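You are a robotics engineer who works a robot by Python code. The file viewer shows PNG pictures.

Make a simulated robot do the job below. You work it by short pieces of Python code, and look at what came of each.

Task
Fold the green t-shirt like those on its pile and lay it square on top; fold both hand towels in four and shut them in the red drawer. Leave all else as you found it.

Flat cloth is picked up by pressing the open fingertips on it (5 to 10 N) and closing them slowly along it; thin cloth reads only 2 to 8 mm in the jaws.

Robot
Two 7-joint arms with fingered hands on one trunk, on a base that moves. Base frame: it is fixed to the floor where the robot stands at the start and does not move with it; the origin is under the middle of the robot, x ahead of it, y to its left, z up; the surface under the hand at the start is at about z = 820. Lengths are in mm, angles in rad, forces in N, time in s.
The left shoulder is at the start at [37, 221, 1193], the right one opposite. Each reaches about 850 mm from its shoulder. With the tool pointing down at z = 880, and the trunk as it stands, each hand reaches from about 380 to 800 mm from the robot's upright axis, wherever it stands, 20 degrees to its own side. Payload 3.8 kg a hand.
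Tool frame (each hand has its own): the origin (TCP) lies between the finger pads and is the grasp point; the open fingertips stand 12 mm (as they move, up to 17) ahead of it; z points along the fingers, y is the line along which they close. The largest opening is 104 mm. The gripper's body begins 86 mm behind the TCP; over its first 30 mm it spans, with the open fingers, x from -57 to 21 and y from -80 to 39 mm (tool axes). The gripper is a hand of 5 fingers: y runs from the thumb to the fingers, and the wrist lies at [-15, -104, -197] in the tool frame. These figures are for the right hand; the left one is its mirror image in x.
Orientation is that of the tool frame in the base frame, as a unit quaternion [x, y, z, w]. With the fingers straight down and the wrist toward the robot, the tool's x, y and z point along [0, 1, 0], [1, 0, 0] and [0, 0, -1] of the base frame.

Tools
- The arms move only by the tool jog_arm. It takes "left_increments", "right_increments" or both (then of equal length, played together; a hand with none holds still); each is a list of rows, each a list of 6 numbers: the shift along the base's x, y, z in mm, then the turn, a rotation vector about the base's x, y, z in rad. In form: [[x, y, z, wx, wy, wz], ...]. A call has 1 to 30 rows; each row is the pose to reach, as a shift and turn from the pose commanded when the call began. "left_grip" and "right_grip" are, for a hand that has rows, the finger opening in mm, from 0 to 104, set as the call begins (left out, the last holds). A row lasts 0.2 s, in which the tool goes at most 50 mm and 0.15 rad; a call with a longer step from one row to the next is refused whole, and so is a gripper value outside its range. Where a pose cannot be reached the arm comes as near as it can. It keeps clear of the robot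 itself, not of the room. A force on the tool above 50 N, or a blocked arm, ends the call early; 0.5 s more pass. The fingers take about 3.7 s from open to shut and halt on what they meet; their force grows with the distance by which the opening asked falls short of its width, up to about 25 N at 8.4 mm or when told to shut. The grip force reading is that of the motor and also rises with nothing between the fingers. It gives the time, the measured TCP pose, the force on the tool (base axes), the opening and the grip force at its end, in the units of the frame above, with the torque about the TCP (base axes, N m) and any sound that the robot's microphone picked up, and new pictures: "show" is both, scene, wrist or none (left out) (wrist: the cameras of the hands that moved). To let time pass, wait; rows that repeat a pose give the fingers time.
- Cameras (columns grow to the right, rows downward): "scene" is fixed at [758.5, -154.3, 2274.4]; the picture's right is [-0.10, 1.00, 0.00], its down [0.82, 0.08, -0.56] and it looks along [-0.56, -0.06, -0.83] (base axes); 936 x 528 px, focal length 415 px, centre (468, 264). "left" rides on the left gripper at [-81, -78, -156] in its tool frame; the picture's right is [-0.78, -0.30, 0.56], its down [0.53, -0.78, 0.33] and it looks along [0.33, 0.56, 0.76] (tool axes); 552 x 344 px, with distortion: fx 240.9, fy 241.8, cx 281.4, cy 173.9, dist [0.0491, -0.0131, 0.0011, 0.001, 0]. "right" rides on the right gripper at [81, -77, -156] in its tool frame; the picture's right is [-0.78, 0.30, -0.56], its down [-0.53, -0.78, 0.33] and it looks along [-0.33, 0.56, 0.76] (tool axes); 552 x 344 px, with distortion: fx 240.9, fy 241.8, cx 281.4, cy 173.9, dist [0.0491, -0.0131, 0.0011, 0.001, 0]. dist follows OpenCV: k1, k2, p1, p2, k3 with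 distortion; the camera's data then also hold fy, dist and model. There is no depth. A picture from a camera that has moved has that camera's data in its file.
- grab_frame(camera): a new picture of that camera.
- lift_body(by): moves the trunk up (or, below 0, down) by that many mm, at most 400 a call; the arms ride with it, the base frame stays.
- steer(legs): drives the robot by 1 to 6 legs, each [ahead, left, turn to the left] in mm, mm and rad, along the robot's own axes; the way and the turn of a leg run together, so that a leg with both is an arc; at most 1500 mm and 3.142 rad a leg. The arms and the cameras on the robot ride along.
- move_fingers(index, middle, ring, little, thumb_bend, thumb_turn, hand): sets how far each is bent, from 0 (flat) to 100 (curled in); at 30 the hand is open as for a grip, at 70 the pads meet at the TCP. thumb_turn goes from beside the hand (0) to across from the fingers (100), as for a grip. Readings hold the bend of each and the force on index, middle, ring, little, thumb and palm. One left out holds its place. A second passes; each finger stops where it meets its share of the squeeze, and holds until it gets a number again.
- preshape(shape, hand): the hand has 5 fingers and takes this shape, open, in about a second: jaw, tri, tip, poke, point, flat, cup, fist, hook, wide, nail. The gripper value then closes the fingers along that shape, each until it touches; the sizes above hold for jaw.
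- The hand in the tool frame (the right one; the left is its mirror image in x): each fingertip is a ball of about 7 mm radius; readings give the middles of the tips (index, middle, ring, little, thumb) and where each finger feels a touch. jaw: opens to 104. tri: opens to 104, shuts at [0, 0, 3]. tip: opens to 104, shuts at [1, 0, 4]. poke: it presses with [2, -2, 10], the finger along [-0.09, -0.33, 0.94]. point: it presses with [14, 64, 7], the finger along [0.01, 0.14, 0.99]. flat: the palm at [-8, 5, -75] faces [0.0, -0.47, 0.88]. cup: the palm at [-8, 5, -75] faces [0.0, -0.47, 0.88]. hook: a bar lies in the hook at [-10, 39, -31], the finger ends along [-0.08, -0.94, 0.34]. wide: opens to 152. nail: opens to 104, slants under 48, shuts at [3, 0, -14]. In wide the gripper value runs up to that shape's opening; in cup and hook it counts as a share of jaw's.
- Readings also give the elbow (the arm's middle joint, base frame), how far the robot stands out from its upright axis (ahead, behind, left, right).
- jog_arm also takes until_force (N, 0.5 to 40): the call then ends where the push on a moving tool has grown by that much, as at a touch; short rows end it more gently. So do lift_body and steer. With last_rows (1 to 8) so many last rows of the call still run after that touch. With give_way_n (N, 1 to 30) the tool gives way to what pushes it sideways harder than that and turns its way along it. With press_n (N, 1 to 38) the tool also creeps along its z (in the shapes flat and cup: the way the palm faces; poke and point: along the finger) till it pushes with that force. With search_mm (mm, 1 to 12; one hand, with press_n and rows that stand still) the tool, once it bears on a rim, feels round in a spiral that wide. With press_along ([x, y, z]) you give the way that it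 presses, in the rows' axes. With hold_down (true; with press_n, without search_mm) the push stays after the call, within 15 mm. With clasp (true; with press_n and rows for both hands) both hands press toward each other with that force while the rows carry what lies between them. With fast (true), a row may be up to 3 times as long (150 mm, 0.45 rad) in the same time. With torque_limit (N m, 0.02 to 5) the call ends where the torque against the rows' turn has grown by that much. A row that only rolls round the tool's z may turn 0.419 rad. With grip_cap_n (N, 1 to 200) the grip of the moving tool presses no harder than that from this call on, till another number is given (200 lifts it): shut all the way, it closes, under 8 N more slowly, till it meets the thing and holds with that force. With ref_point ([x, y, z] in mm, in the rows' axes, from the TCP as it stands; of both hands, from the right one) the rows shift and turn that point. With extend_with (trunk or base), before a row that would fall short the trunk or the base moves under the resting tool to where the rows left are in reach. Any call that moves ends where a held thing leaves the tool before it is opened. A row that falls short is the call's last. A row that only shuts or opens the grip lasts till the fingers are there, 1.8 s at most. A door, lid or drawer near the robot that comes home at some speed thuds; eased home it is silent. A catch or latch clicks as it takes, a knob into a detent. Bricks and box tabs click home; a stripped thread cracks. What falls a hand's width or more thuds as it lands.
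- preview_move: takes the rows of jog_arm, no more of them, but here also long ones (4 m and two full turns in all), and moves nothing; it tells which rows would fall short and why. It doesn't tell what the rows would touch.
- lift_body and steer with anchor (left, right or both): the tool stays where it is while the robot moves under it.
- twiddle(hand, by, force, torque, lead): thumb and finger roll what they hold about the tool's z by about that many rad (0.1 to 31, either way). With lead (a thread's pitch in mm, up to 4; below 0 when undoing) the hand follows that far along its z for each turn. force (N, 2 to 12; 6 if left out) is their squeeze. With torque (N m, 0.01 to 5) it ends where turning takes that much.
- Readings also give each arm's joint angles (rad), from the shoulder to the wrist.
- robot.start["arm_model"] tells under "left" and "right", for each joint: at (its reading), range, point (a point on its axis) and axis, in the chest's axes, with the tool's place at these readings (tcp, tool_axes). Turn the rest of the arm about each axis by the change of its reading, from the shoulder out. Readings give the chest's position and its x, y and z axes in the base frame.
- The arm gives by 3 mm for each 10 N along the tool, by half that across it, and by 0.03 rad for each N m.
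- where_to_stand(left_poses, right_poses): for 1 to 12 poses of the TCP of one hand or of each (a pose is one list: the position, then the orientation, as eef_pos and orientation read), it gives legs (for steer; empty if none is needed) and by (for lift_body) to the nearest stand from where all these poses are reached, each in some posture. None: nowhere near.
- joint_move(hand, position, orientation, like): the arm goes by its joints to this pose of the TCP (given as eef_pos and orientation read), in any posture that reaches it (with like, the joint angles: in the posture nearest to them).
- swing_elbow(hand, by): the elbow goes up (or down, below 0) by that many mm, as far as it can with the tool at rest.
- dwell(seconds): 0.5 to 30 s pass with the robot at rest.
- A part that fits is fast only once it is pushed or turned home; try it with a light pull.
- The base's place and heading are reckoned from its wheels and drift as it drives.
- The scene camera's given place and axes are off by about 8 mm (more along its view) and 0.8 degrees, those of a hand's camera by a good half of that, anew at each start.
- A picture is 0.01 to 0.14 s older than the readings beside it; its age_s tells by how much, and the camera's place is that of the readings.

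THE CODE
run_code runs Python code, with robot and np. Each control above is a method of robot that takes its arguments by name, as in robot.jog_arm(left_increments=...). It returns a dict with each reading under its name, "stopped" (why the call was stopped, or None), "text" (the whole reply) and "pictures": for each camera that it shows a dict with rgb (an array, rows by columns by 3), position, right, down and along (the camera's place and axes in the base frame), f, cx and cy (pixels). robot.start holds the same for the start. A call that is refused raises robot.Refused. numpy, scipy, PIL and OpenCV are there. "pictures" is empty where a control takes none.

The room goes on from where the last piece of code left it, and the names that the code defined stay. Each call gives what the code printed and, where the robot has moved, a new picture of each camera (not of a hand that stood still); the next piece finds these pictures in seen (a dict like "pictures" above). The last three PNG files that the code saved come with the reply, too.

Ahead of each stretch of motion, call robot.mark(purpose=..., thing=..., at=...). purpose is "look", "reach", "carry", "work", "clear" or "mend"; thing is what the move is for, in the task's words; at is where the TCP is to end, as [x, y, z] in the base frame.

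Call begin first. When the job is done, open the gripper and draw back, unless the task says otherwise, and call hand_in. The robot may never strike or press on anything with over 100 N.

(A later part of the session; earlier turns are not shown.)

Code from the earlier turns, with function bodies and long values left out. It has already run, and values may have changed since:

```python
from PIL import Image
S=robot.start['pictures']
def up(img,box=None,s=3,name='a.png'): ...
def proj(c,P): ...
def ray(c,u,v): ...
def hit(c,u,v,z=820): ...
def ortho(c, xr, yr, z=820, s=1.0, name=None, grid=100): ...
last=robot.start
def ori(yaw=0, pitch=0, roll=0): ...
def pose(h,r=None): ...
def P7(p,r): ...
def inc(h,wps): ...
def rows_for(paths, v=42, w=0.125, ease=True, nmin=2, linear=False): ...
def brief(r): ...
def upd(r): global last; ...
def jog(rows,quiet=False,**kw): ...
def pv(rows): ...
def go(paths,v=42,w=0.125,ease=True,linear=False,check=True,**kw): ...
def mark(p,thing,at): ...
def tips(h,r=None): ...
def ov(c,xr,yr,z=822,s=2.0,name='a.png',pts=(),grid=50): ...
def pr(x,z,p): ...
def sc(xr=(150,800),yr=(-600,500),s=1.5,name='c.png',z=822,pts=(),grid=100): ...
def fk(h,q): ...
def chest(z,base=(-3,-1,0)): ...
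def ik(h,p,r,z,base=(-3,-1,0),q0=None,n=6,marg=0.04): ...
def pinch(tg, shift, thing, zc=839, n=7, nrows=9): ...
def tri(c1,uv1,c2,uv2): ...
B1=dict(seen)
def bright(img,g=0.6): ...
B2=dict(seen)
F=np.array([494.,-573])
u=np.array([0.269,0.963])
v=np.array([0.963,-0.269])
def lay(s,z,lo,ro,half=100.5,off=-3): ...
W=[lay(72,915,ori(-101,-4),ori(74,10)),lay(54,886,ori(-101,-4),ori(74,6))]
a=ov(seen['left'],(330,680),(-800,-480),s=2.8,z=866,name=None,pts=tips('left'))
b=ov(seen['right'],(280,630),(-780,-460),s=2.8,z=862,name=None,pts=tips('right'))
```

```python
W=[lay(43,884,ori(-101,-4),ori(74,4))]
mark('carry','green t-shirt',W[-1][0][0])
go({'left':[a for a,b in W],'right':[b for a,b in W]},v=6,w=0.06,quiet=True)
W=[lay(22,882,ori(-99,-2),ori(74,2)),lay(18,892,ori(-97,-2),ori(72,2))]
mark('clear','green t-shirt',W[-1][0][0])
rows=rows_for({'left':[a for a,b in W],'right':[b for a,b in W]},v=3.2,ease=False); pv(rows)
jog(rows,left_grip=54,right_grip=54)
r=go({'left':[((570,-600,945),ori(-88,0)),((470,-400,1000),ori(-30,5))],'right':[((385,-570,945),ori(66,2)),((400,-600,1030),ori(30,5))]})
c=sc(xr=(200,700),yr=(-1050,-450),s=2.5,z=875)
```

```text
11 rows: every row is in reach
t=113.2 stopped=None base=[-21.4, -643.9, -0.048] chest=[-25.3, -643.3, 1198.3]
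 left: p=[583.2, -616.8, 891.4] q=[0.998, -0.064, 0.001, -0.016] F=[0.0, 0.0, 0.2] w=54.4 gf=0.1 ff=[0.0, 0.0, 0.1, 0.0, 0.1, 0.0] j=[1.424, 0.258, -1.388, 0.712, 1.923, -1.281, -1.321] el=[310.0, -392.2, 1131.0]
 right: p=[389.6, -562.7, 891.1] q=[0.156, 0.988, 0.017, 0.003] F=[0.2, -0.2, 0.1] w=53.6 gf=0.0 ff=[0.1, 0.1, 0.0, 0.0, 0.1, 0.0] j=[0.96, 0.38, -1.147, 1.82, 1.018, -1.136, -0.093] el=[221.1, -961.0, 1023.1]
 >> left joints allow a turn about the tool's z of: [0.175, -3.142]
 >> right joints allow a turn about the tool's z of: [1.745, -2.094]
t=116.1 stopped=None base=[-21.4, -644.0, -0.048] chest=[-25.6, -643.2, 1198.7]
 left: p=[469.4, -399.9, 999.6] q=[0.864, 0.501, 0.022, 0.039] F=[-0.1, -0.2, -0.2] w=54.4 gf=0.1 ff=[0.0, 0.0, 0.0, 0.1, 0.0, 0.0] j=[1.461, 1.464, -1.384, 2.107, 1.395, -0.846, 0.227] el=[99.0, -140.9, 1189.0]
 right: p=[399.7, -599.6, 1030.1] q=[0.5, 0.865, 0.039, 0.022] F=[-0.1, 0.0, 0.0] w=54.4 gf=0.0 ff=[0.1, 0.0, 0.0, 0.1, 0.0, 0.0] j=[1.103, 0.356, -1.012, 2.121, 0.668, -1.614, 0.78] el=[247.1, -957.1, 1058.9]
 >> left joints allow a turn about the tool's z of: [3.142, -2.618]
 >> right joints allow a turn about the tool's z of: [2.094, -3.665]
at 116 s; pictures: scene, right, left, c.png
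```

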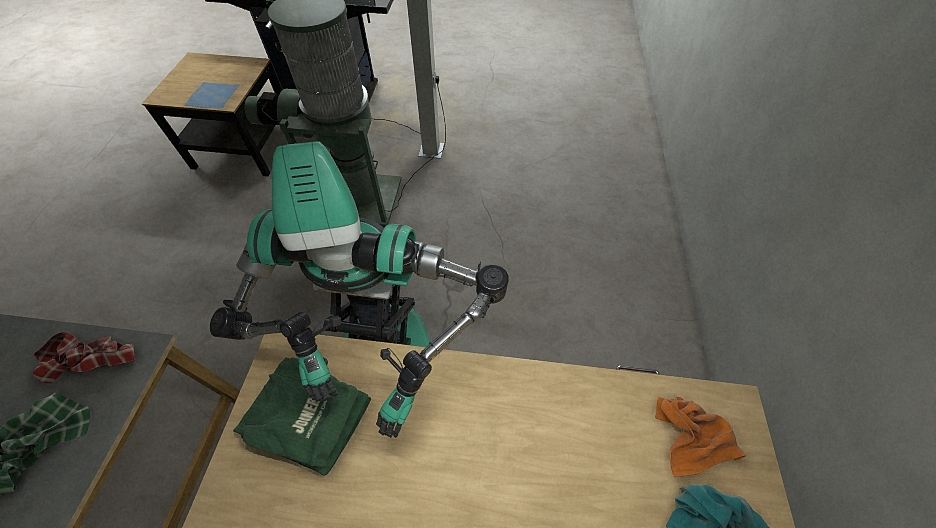

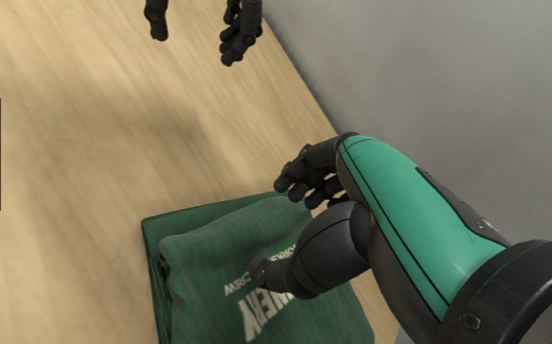

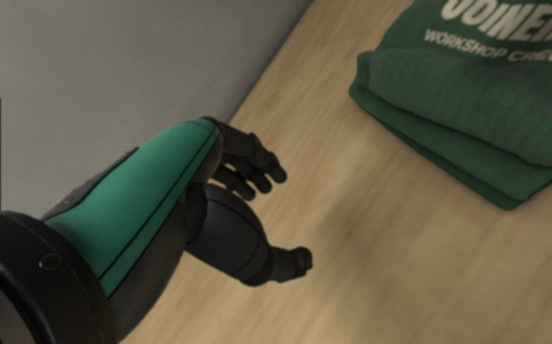

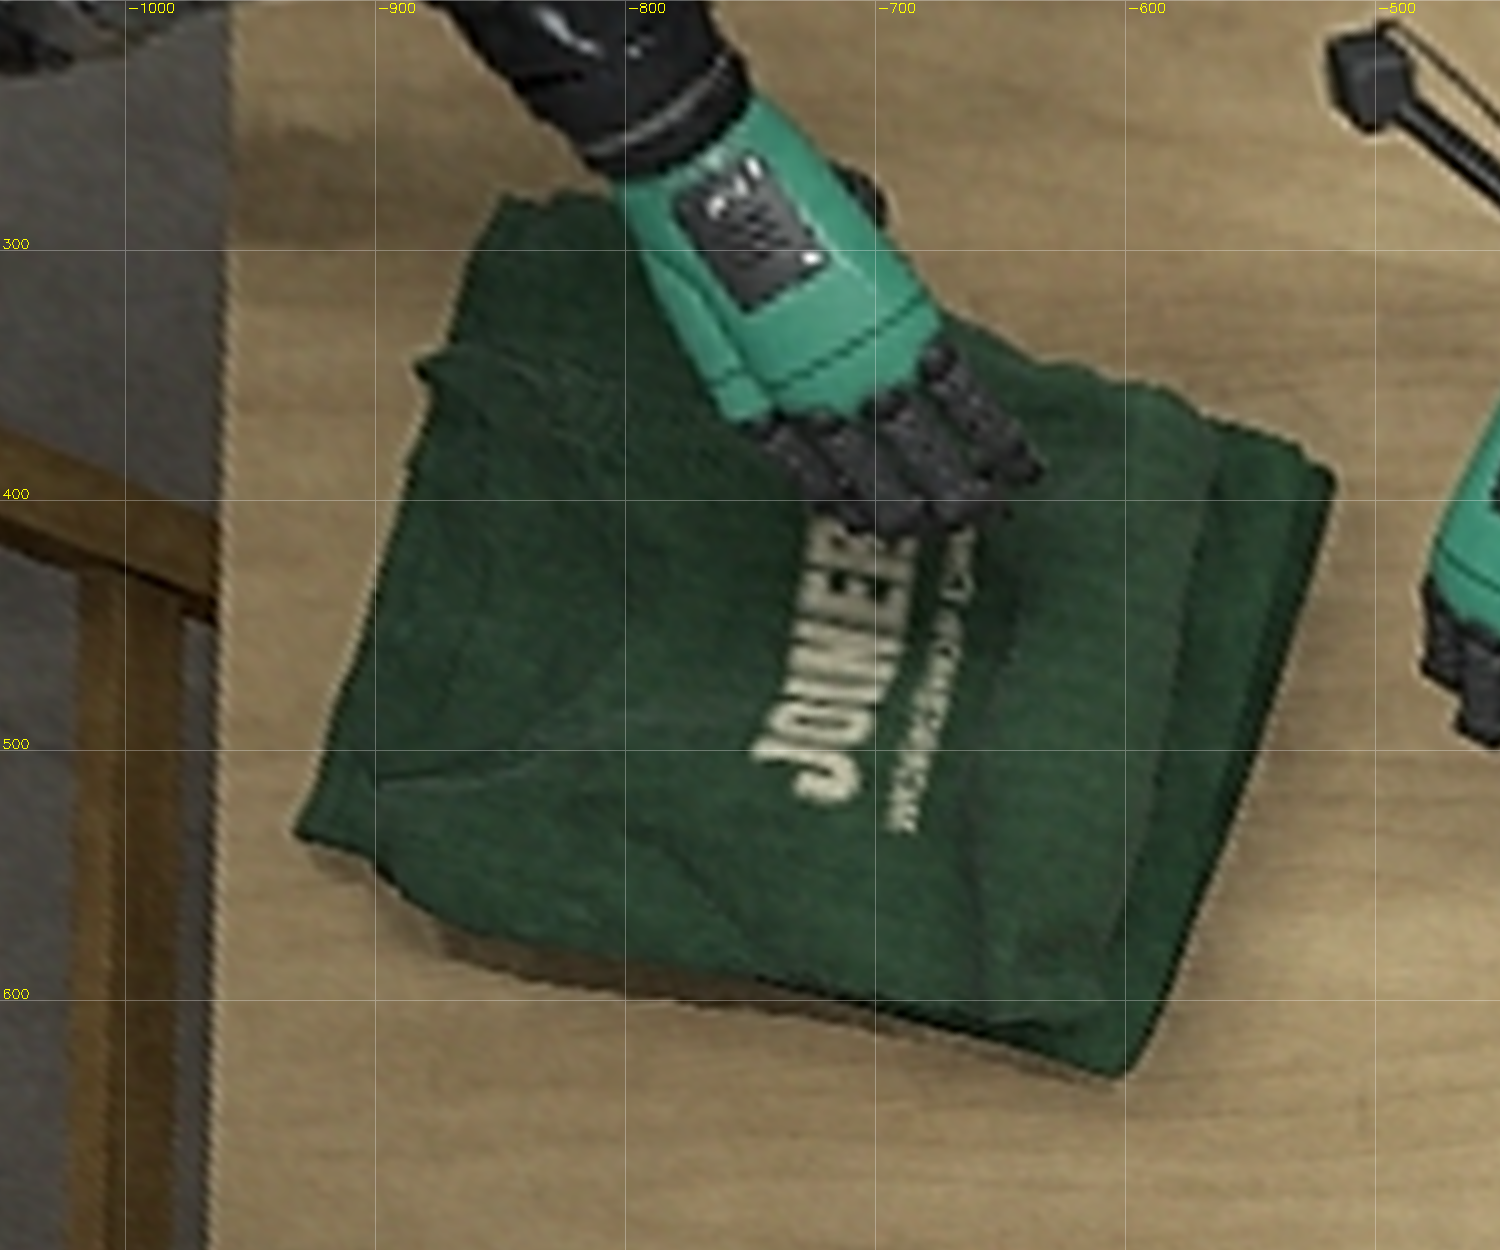

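```python
B3=dict(seen)
up(bright(seen['left']['rgb'],0.65),(330,0,552,230),6,'a.png')
up(bright(seen['right']['rgb'],0.65),(120,170,400,344),6,'b.png')
up(bright(seen['scene']['rgb'],0.65),(220,340,390,490),8,'c.png')
```

```text
at 116 s; pictures: a.png, b.png, c.png
```

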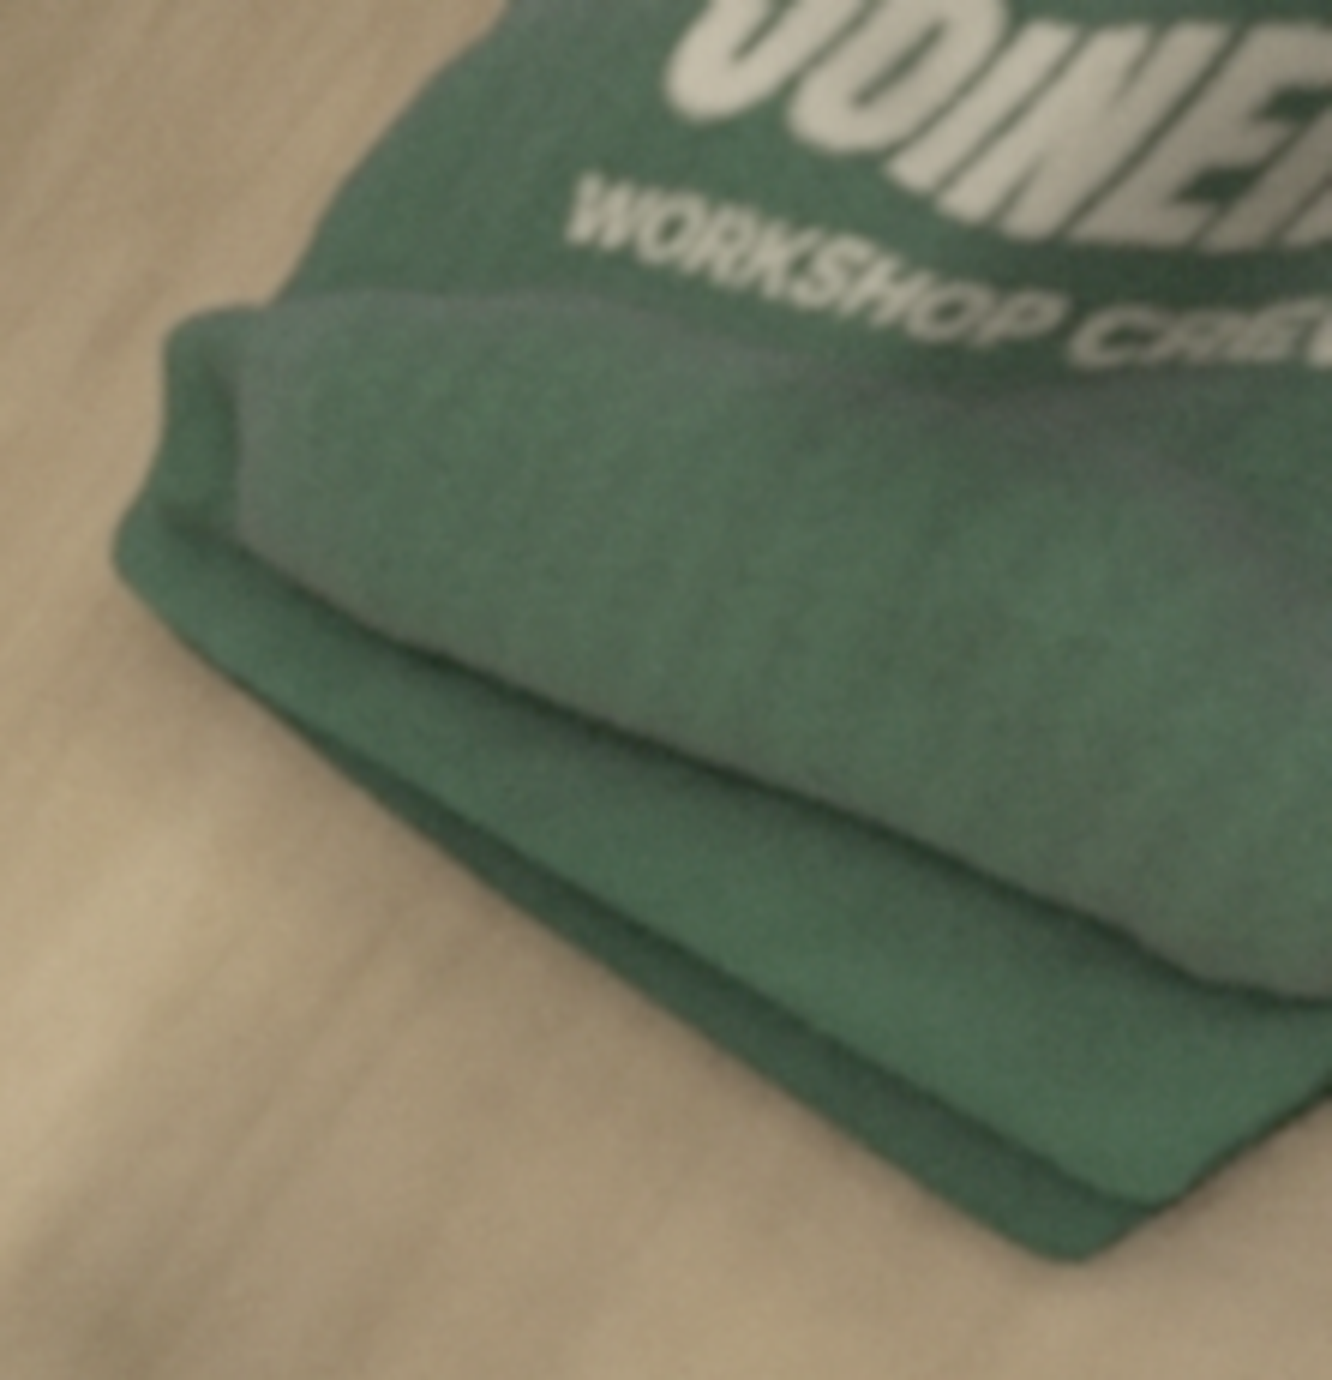

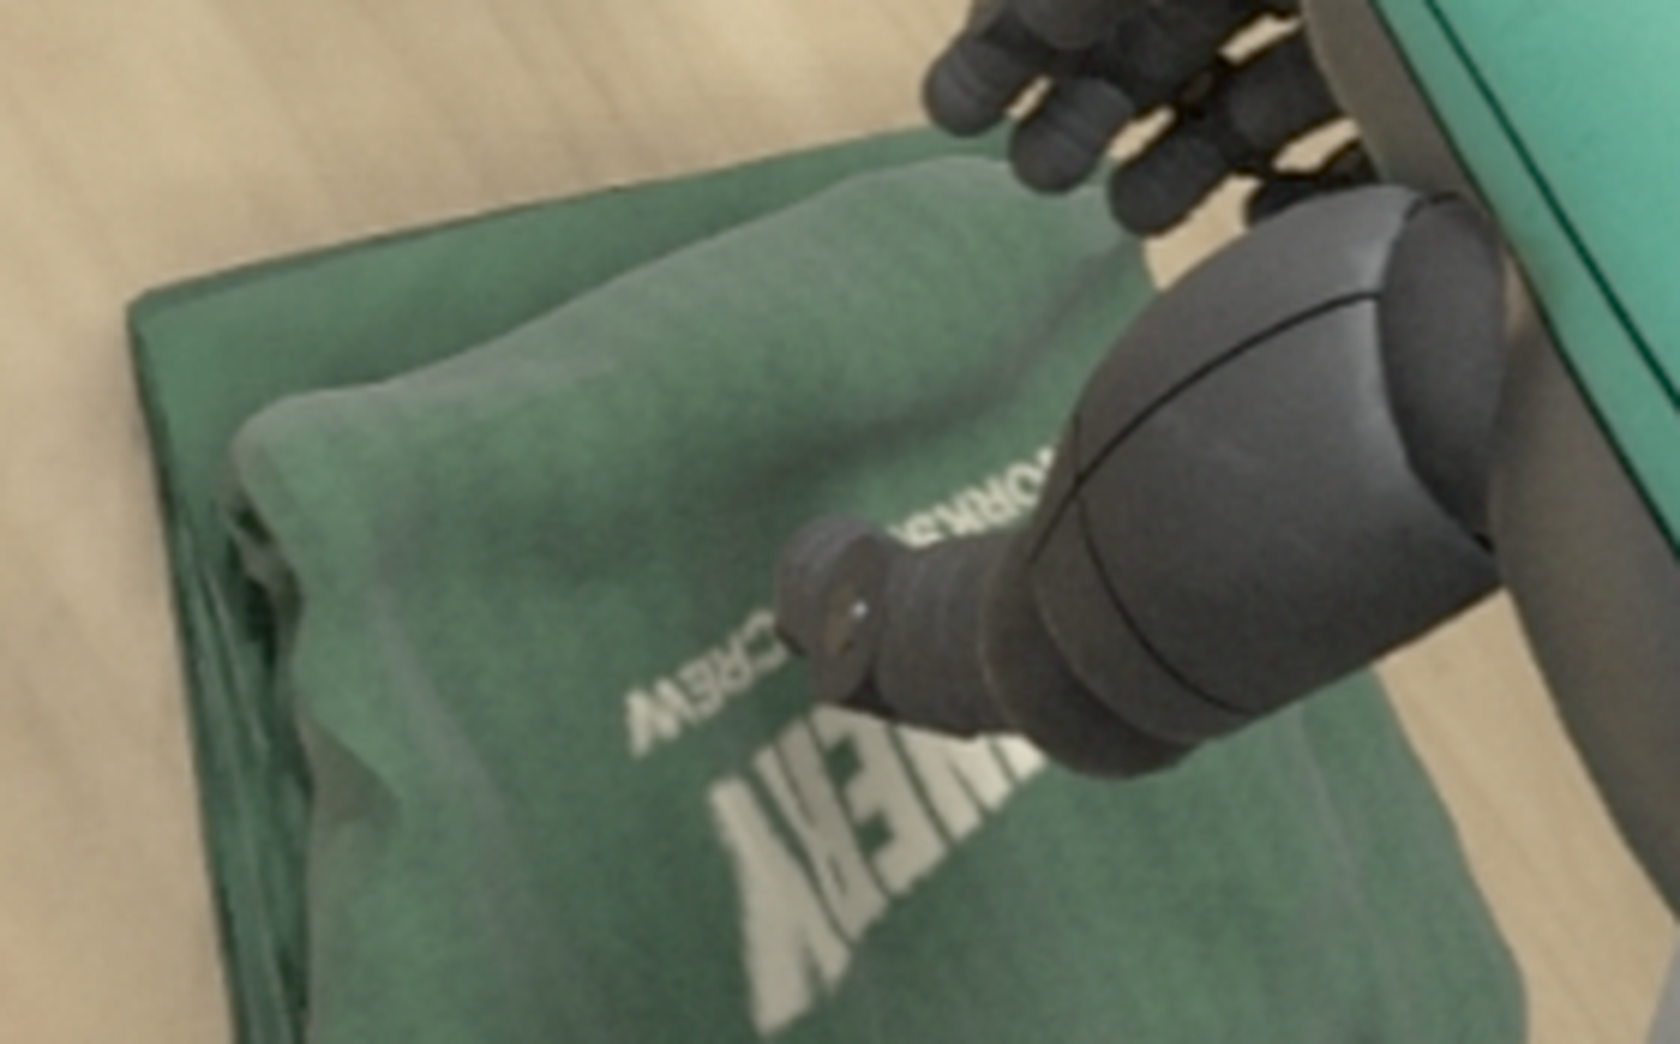

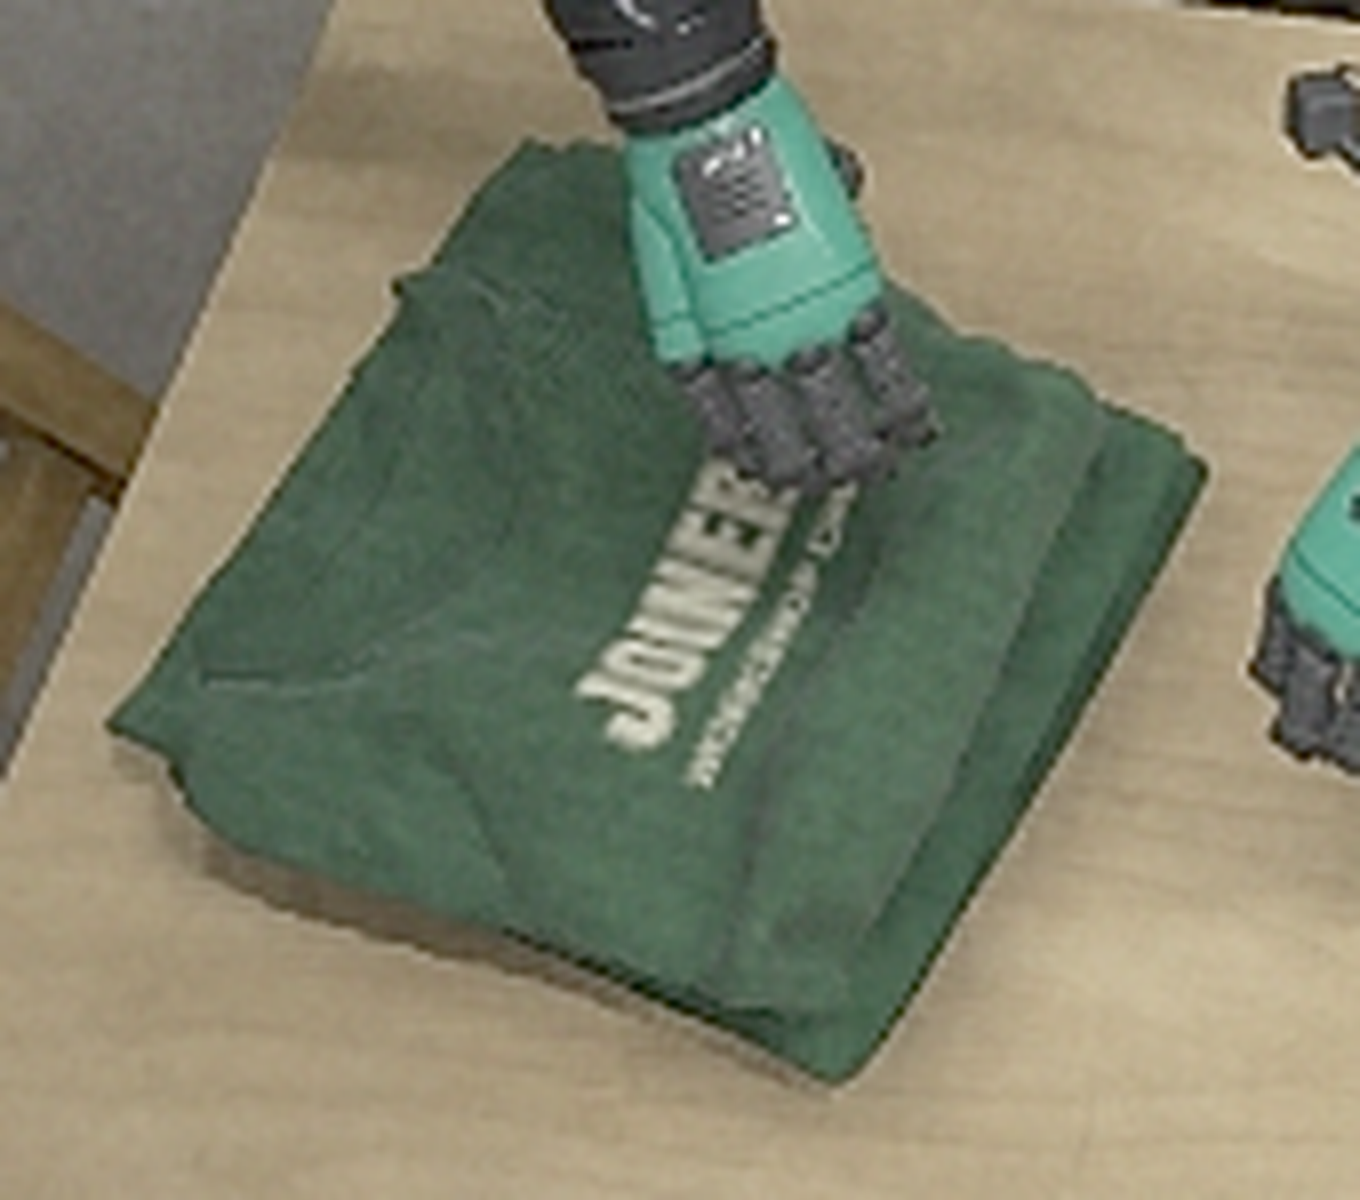

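```python
L_,R_,S_=B3['left'],B3['right'],B3['scene']
print('W',tri(L_,(425.3,39.2),S_,(309,438.1)))
print('C',tri(L_,(513.3,55.8),R_,(247.5,277.5)))
print('E',tri(L_,(330+1250/6,335/6),R_,(120+700/6,170+700/6)))
print('pile corner',tri(L_,(523.3,199.2),R_,(142.5,221.7)),tri(L_,(523.3,199.2),S_,(220+1180/8,340+440/8)))
print('pile far corner',tri(L_,(330+120/6,560/6),S_,(220+840/8,340+1078/8)))
print('hump far',tri(L_,(393,49),S_,(220+770/8,340+930/8)),tri(L_,(393,49),R_,(120+1000/6,170+190/6)))
print('far corner',tri(L_,(330+180/6,330/6),S_,(220+770/8,340+1010/8)))
print('fold mid bottom',[hit(L_,330+720/6,770/6,z).round() for z in (860,870)],[hit(L_,330+240/6,540/6,z).round() for z in (860,870)],[hit(L_,330+1280/6,1000/6,z).round() for z in (860,870)])
print('pile edge',[hit(L_,330+x/6,y/6,855).round() for x,y in [(130,590),(640,930),(1160,1195)]])
```

```text
W (array([ 532., -682.,  880.]), 0.1)
C (array([ 429., -655.,  881.]), 9.2)
E (array([ 410., -653.,  884.]), 9.5)
pile corner (array([ 367., -526.,  862.]), 6.1) (array([ 371., -538.,  839.]), 4.4)
pile far corner (array([ 625., -613.,  841.]), 1.0)
hump far (array([ 574., -656.,  876.]), 25.4) (array([ 506., -603.,  944.]), 16.6)
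far corner (array([ 607., -638.,  891.]), 14.5)
fold mid bottom [array([ 453., -579.,  860.]), array([ 449., -574.,  870.])] [array([ 578., -612.,  860.]), array([ 570., -606.,  870.])] [array([ 371., -562.,  860.]), array([ 370., -558.,  870.])]
pile edge [array([ 604., -596.,  855.]), array([ 450., -547.,  855.]), array([ 370., -530.,  855.])]
at 116 s; pictures: none, as the robot has not moved
```

```python
def palm(s,zp,vv=-32): 
    m=F-s*u+vv*v; return (m[0],m[1],zp-68.4)
mark('reach','green t-shirt',palm(76,915))
r=upd(robot.preshape(shape='flat',hand='left'))
print(last['left_fingertips'])
r=go({'left':[((455,-570,920),ori(-18,24)),(palm(76,918),ori(-16,28))],'right':[((410,-780,1040),ori(12,5)),((420,-860,1030),ori(5,5))]})
print(tips('left').round())
```

```text
[[-12.8, 94.0, -23.0], [10.2, 99.3, -13.1], [32.6, 94.5, -21.3], [54.1, 73.4, -32.8], [-47.0, 53.6, -46.8]]
t=119.3 stopped=None base=[-21.4, -644.0, -0.048] chest=[-25.7, -643.6, 1199.4]
 left: p=[442.8, -638.1, 850.0] q=[0.774, 0.585, 0.145, 0.194] F=[-0.3, -1.8, -0.8] w=0.0 gf=0.1 ff=[0.1, 0.0, 0.1, 0.0, 0.0, 0.0] j=[0.991, 0.75, -1.621, 2.101, -0.284, -1.162, 1.574] el=[215.9, -256.1, 1048.9]
 right: p=[419.6, -860.6, 1030.6] q=[0.674, 0.737, 0.032, 0.031] F=[-0.1, 0.2, 0.0] w=54.4 gf=0.1 ff=[0.0, 0.0, 0.1, 0.0, 0.0, 0.0] j=[0.799, 1.091, -0.572, 2.34, 0.88, -1.463, 0.813] el=[105.9, -1122.9, 1099.0]
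 >> left joints allow a turn about the tool's z of: [1.571, -1.92]
 >> right joints allow a turn about the tool's z of: [2.269, -3.84]
[[ 510. -669.  916.]
 [ 527. -651.  917.]
 [ 523. -627.  917.]
 [ 505. -599.  915.]
 [ 459. -684.  919.]]
at 119 s; pictures: scene, right, left
```

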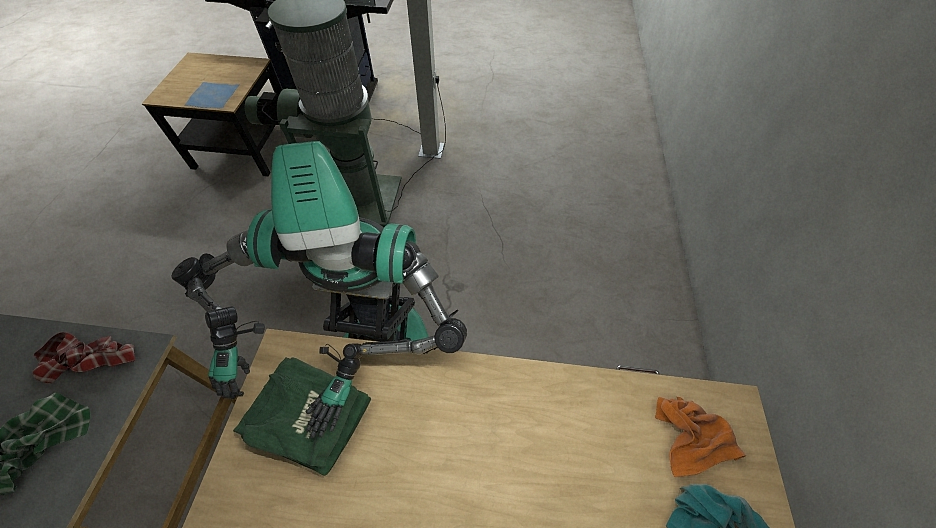

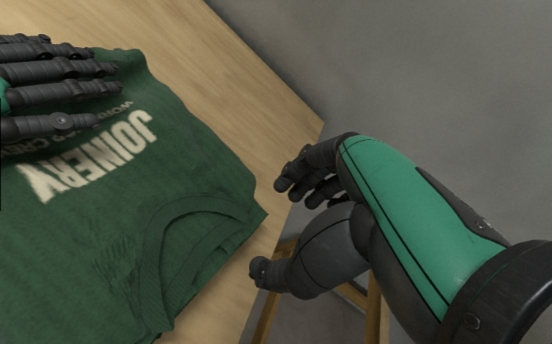

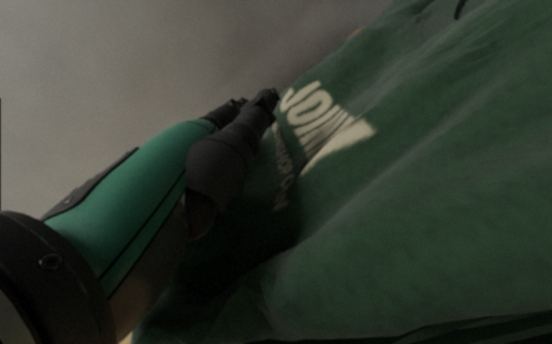

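```python
mark('work','green t-shirt',palm(50,877,0))
r=go({'left':[(palm(74,905,-2),ori(-16,26)),(palm(50,877,0),ori(-16,26))]},v=7,until_force=6,show='both')
print(tips('left').round())
```

```text
t=122.7 stopped=None base=[-21.4, -644.0, -0.048] chest=[-25.7, -643.7, 1199.1]
 left: p=[480.1, -621.4, 809.5] q=[0.778, 0.586, 0.139, 0.179] F=[-0.7, -3.0, 1.4] w=0.0 gf=0.1 ff=[0.1, 0.0, 0.0, 0.0, 0.0, 0.0] j=[0.986, 0.735, -1.618, 1.92, -0.276, -1.005, 1.6] el=[216.8, -260.0, 1047.0]
 right: p=[419.3, -860.4, 1029.7] q=[0.674, 0.737, 0.03, 0.031] F=[0.2, 0.2, 0.2] w=54.4 gf=0.0 ff=[0.1, 0.0, 0.0, 0.0, 0.0, 0.1] j=[0.799, 1.089, -0.572, 2.34, 0.878, -1.464, 0.813] el=[106.0, -1122.9, 1098.0]
 >> left joints allow a turn about the tool's z of: [5.76, -2.443]
[[ 549. -654.  874.]
 [ 565. -636.  874.]
 [ 563. -612.  874.]
 [ 545. -583.  877.]
 [ 498. -669.  877.]]
at 123 s; pictures: scene, left
```

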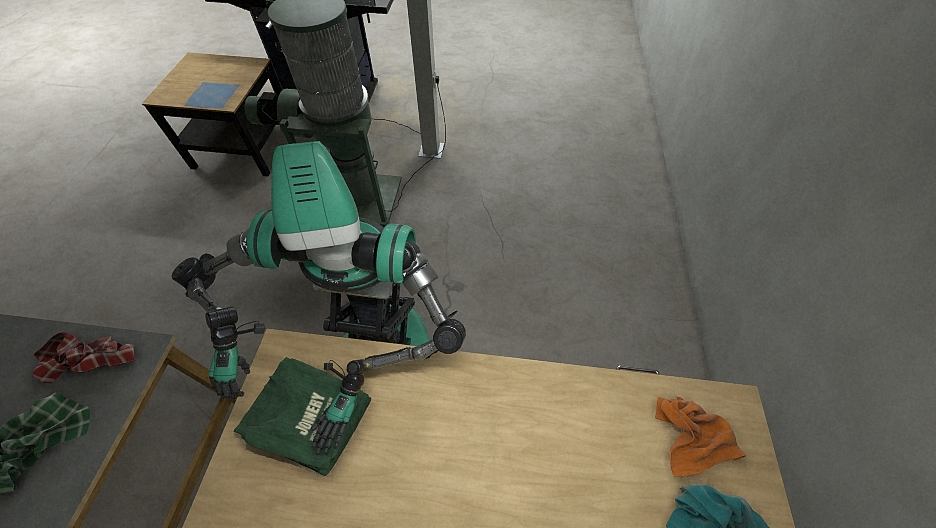

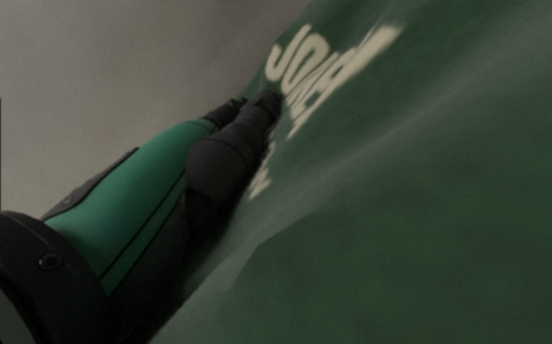

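```python
mark('clear','green t-shirt',(470,-400,1000))
r=go({'left':[(palm(44,925,0),ori(-16,26)),((470,-400,1000),ori(-15,10))]})
c=sc(xr=(200,700),yr=(-1050,-450),s=2.5,z=870)
up(bright(robot.grab_frame(camera='left')['pictures']['left']['rgb'],0.65),(300,0,552,250),5,'a.png')
up(bright(robot.grab_frame(camera='right')['pictures']['right']['rgb'],0.65),(0,0,330,344),4,'b.png')
```

```text
t=125.2 stopped=None base=[-21.4, -644.0, -0.048] chest=[-25.7, -643.3, 1199.6]
 left: p=[469.9, -399.1, 999.3] q=[0.789, 0.608, 0.05, 0.072] F=[-0.1, -0.7, -0.5] w=0.0 gf=0.0 ff=[0.0, 0.0, 0.0, 0.0, 0.0, 0.1] j=[1.388, 1.503, -1.358, 2.236, 1.014, -0.848, 0.73] el=[87.9, -138.0, 1189.1]
 right: p=[419.4, -860.1, 1029.7] q=[0.674, 0.737, 0.03, 0.031] F=[0.4, 0.1, 0.0] w=54.4 gf=0.1 ff=[0.1, 0.0, 0.0, 0.1, 0.1, 0.0] j=[0.798, 1.091, -0.574, 2.339, 0.876, -1.463, 0.813] el=[106.0, -1123.1, 1099.2]
 >> left joints allow a turn about the tool's z of: [3.491, -2.269]
at 125 s; pictures: scene, left, c.png, a.png, b.png
```

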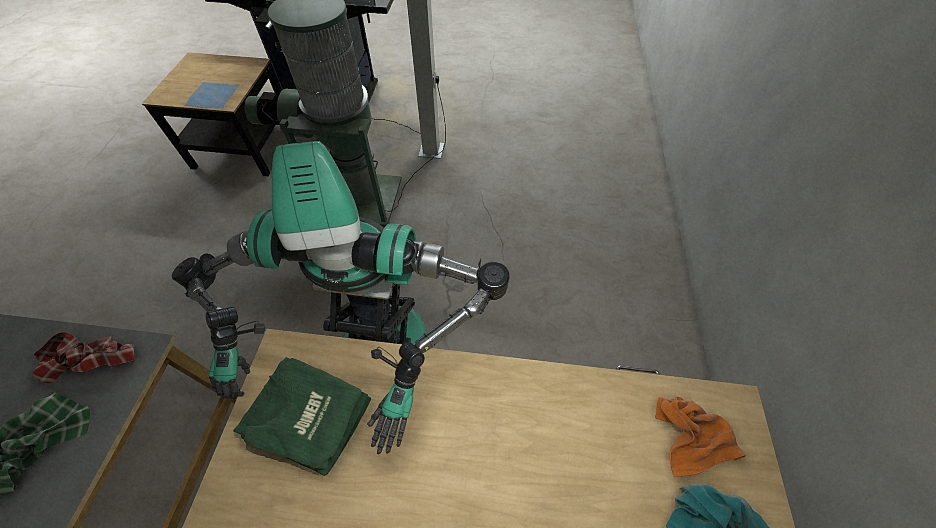

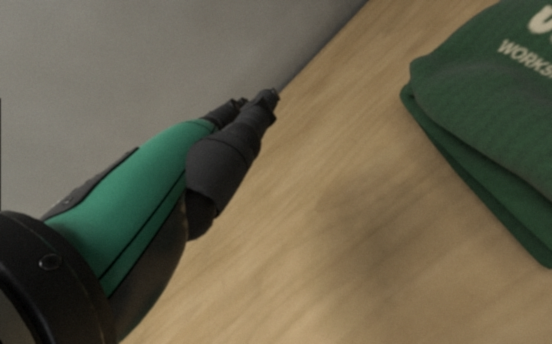

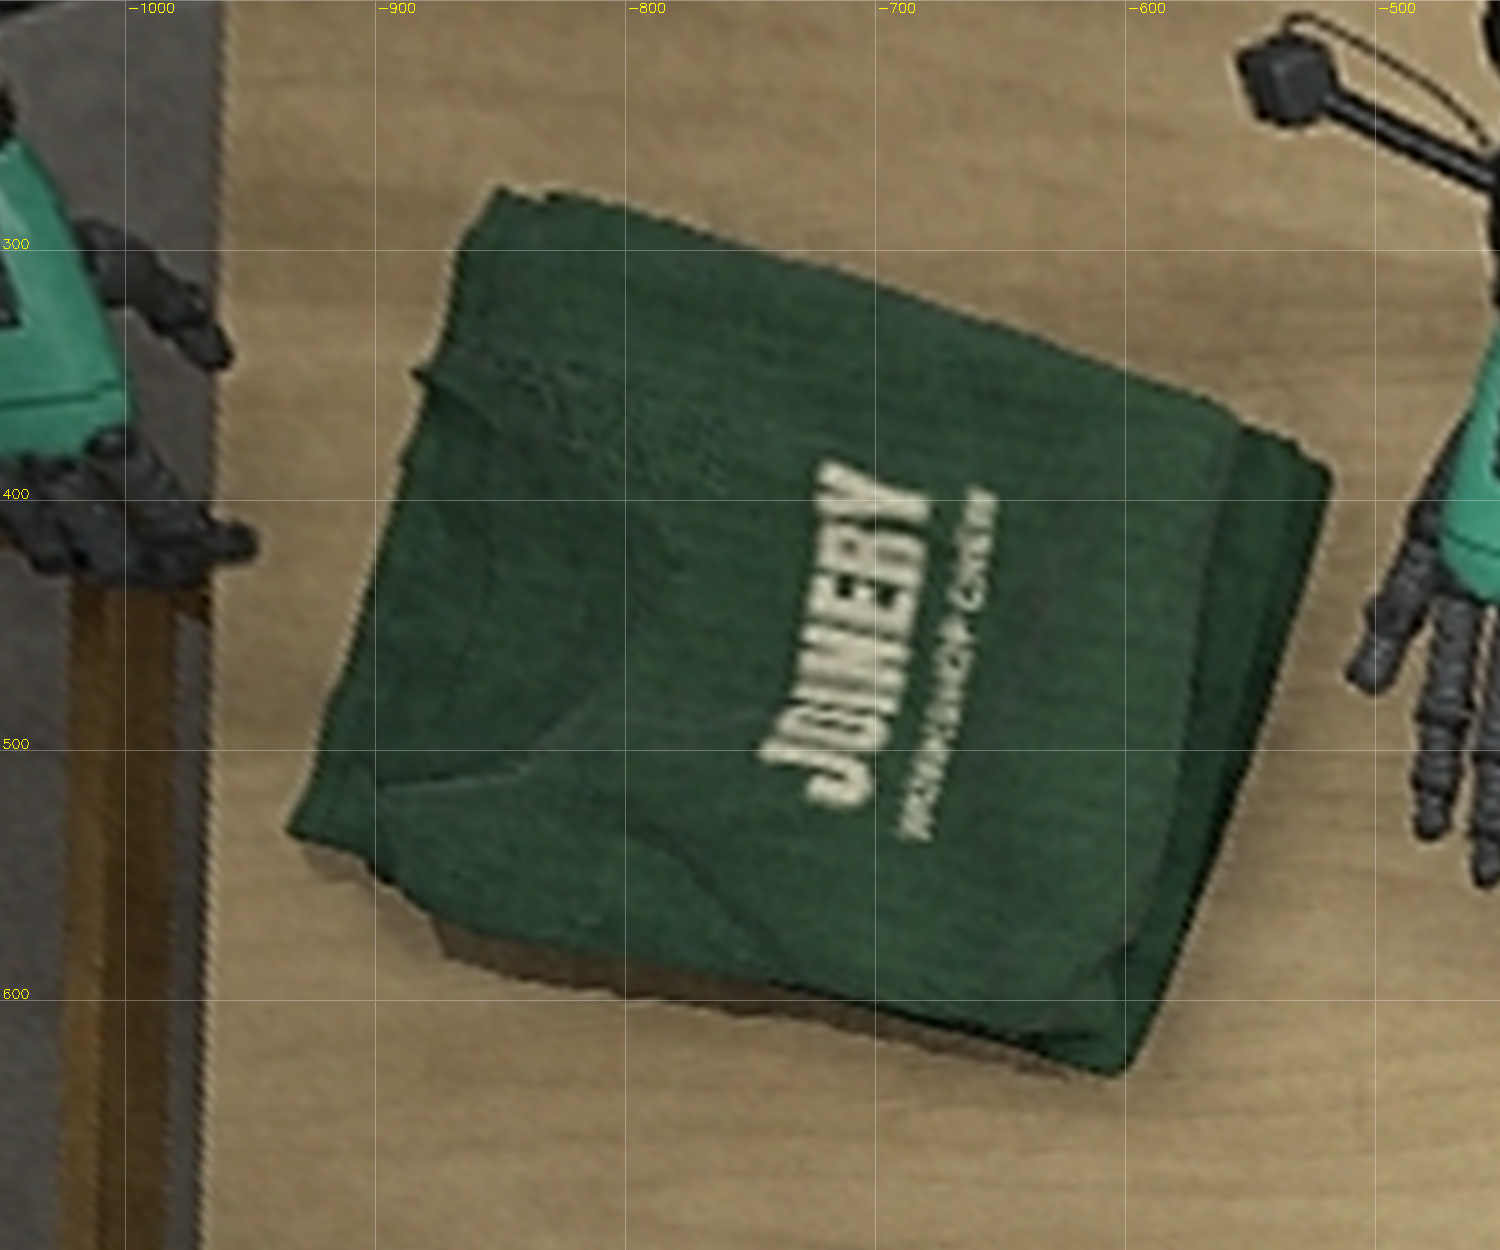

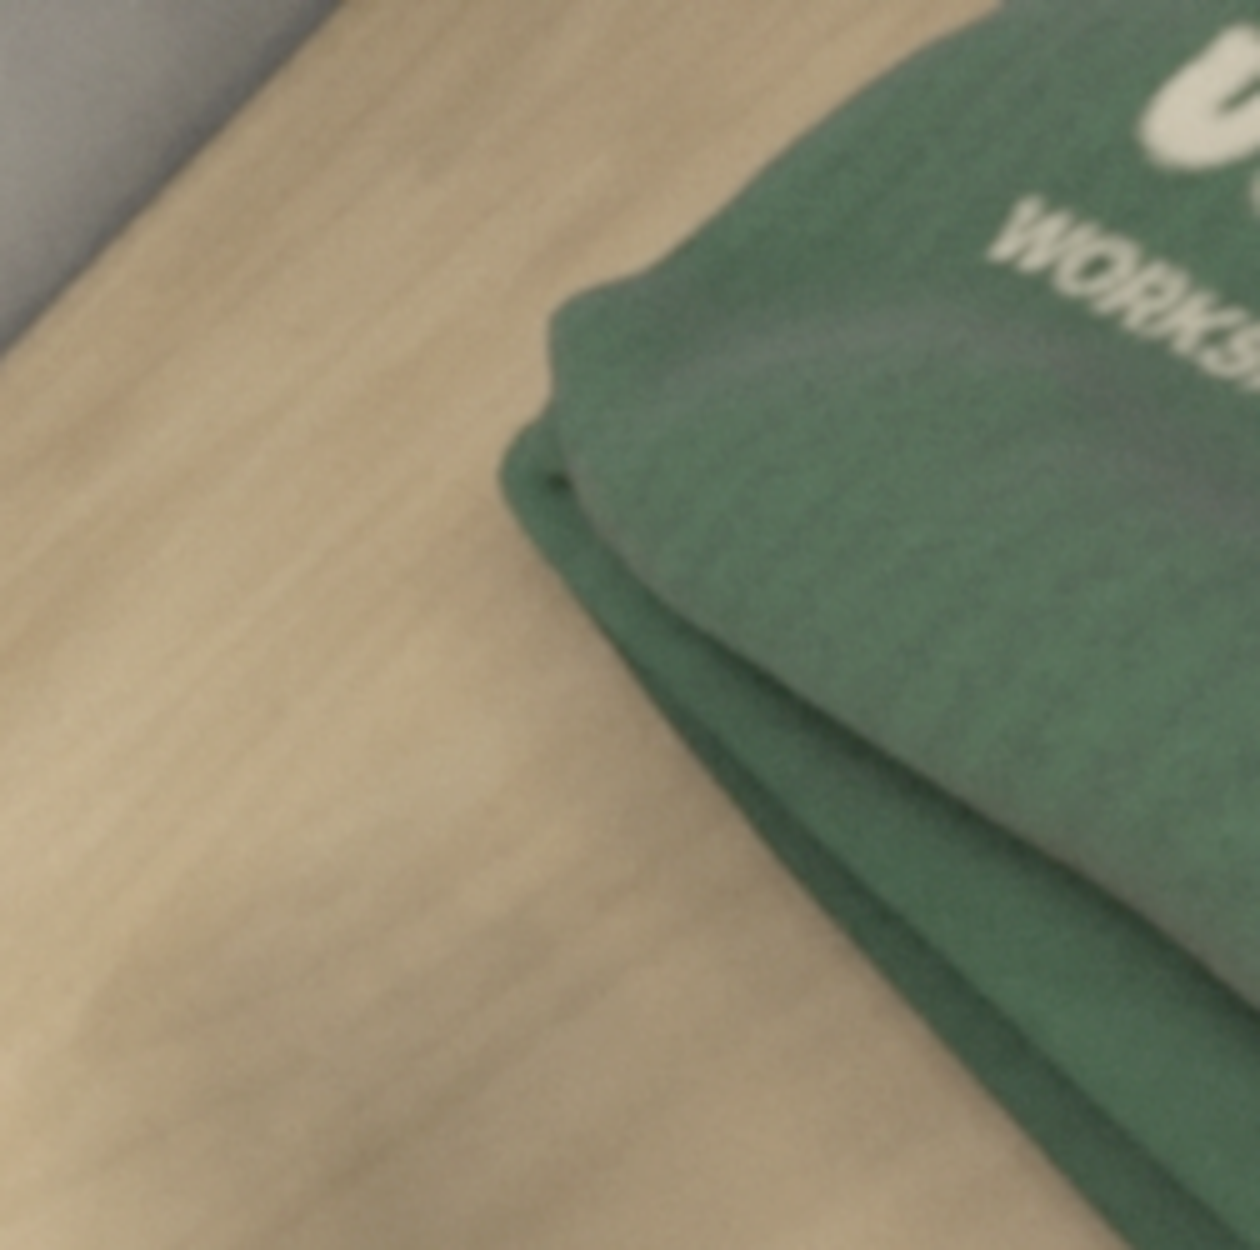

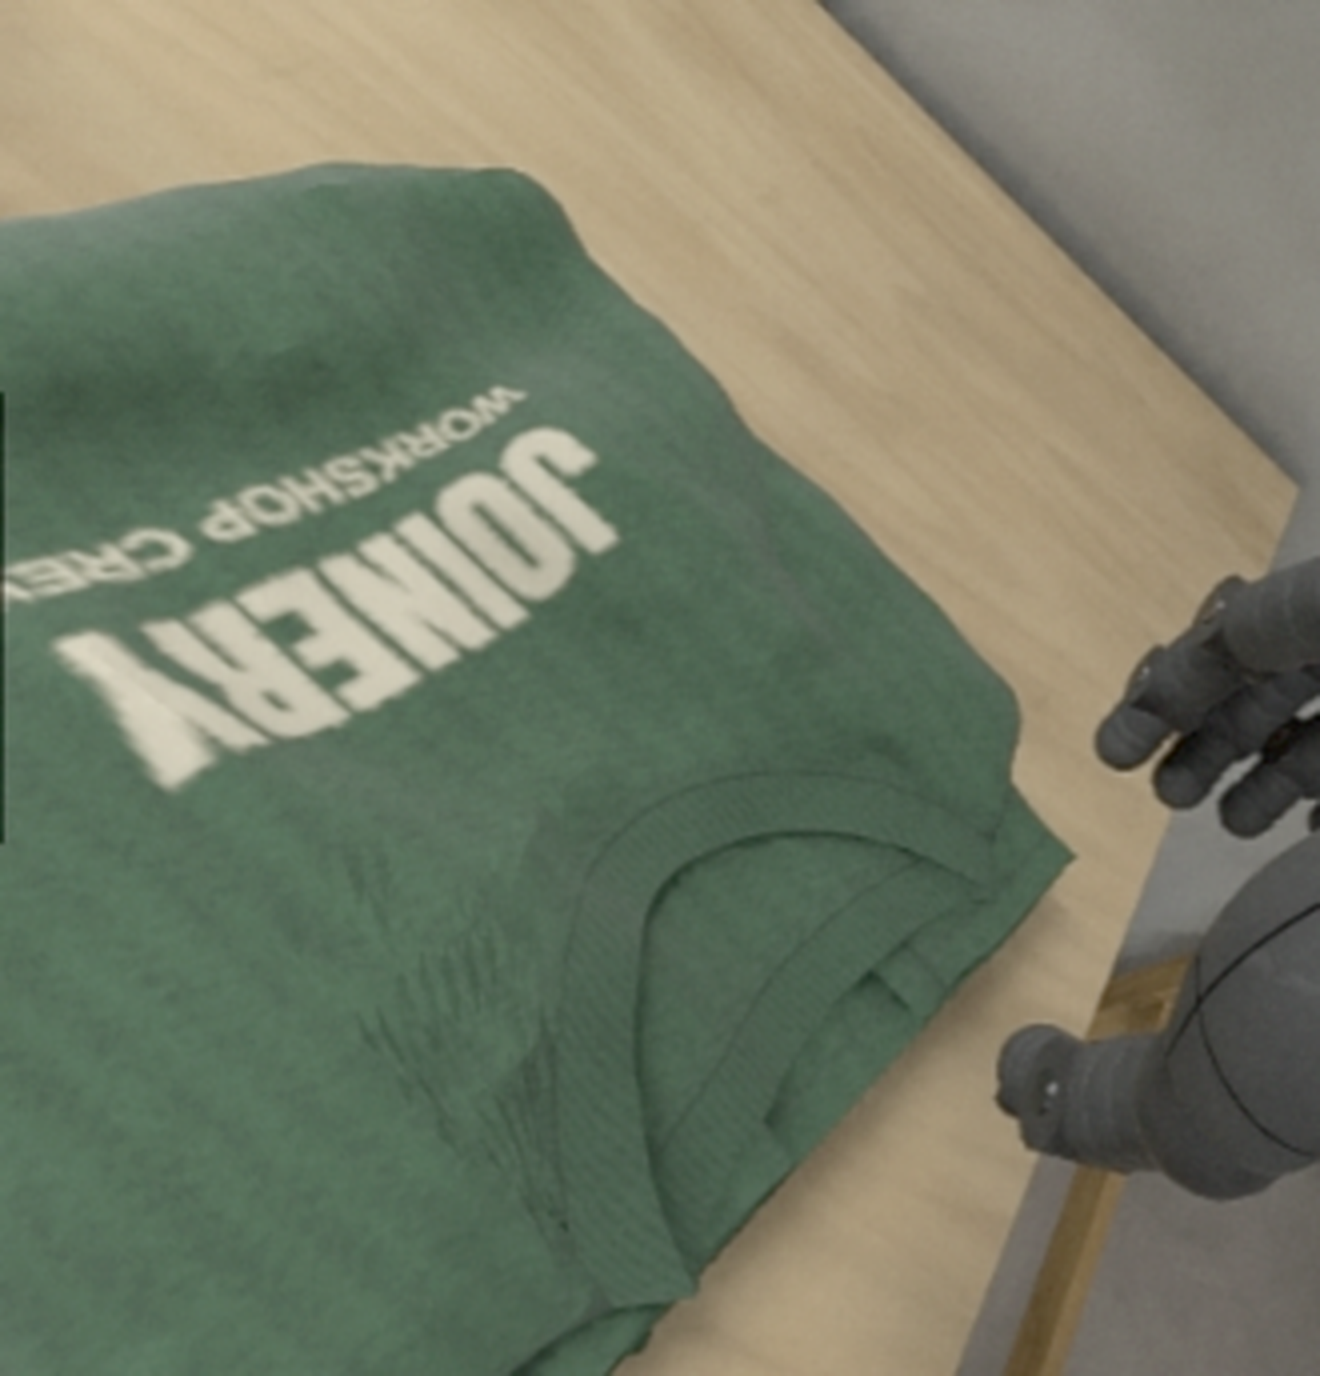

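```python
up(bright(B1['right']['rgb'],0.7),(130,50,260,170),9,'a.png')
up(bright(S['scene']['rgb'] if False else seen['scene']['rgb'],0.7),(600,350,800,528),7,'b.png')
up(bright(B2['right']['rgb'],0.6),(0,0,280,344),4,'c.png')
print(last['stands out'])
```

```text
[590.0, 330.0, 580.0, 550.0]
at 125 s; pictures: a.png, b.png, c.png
```

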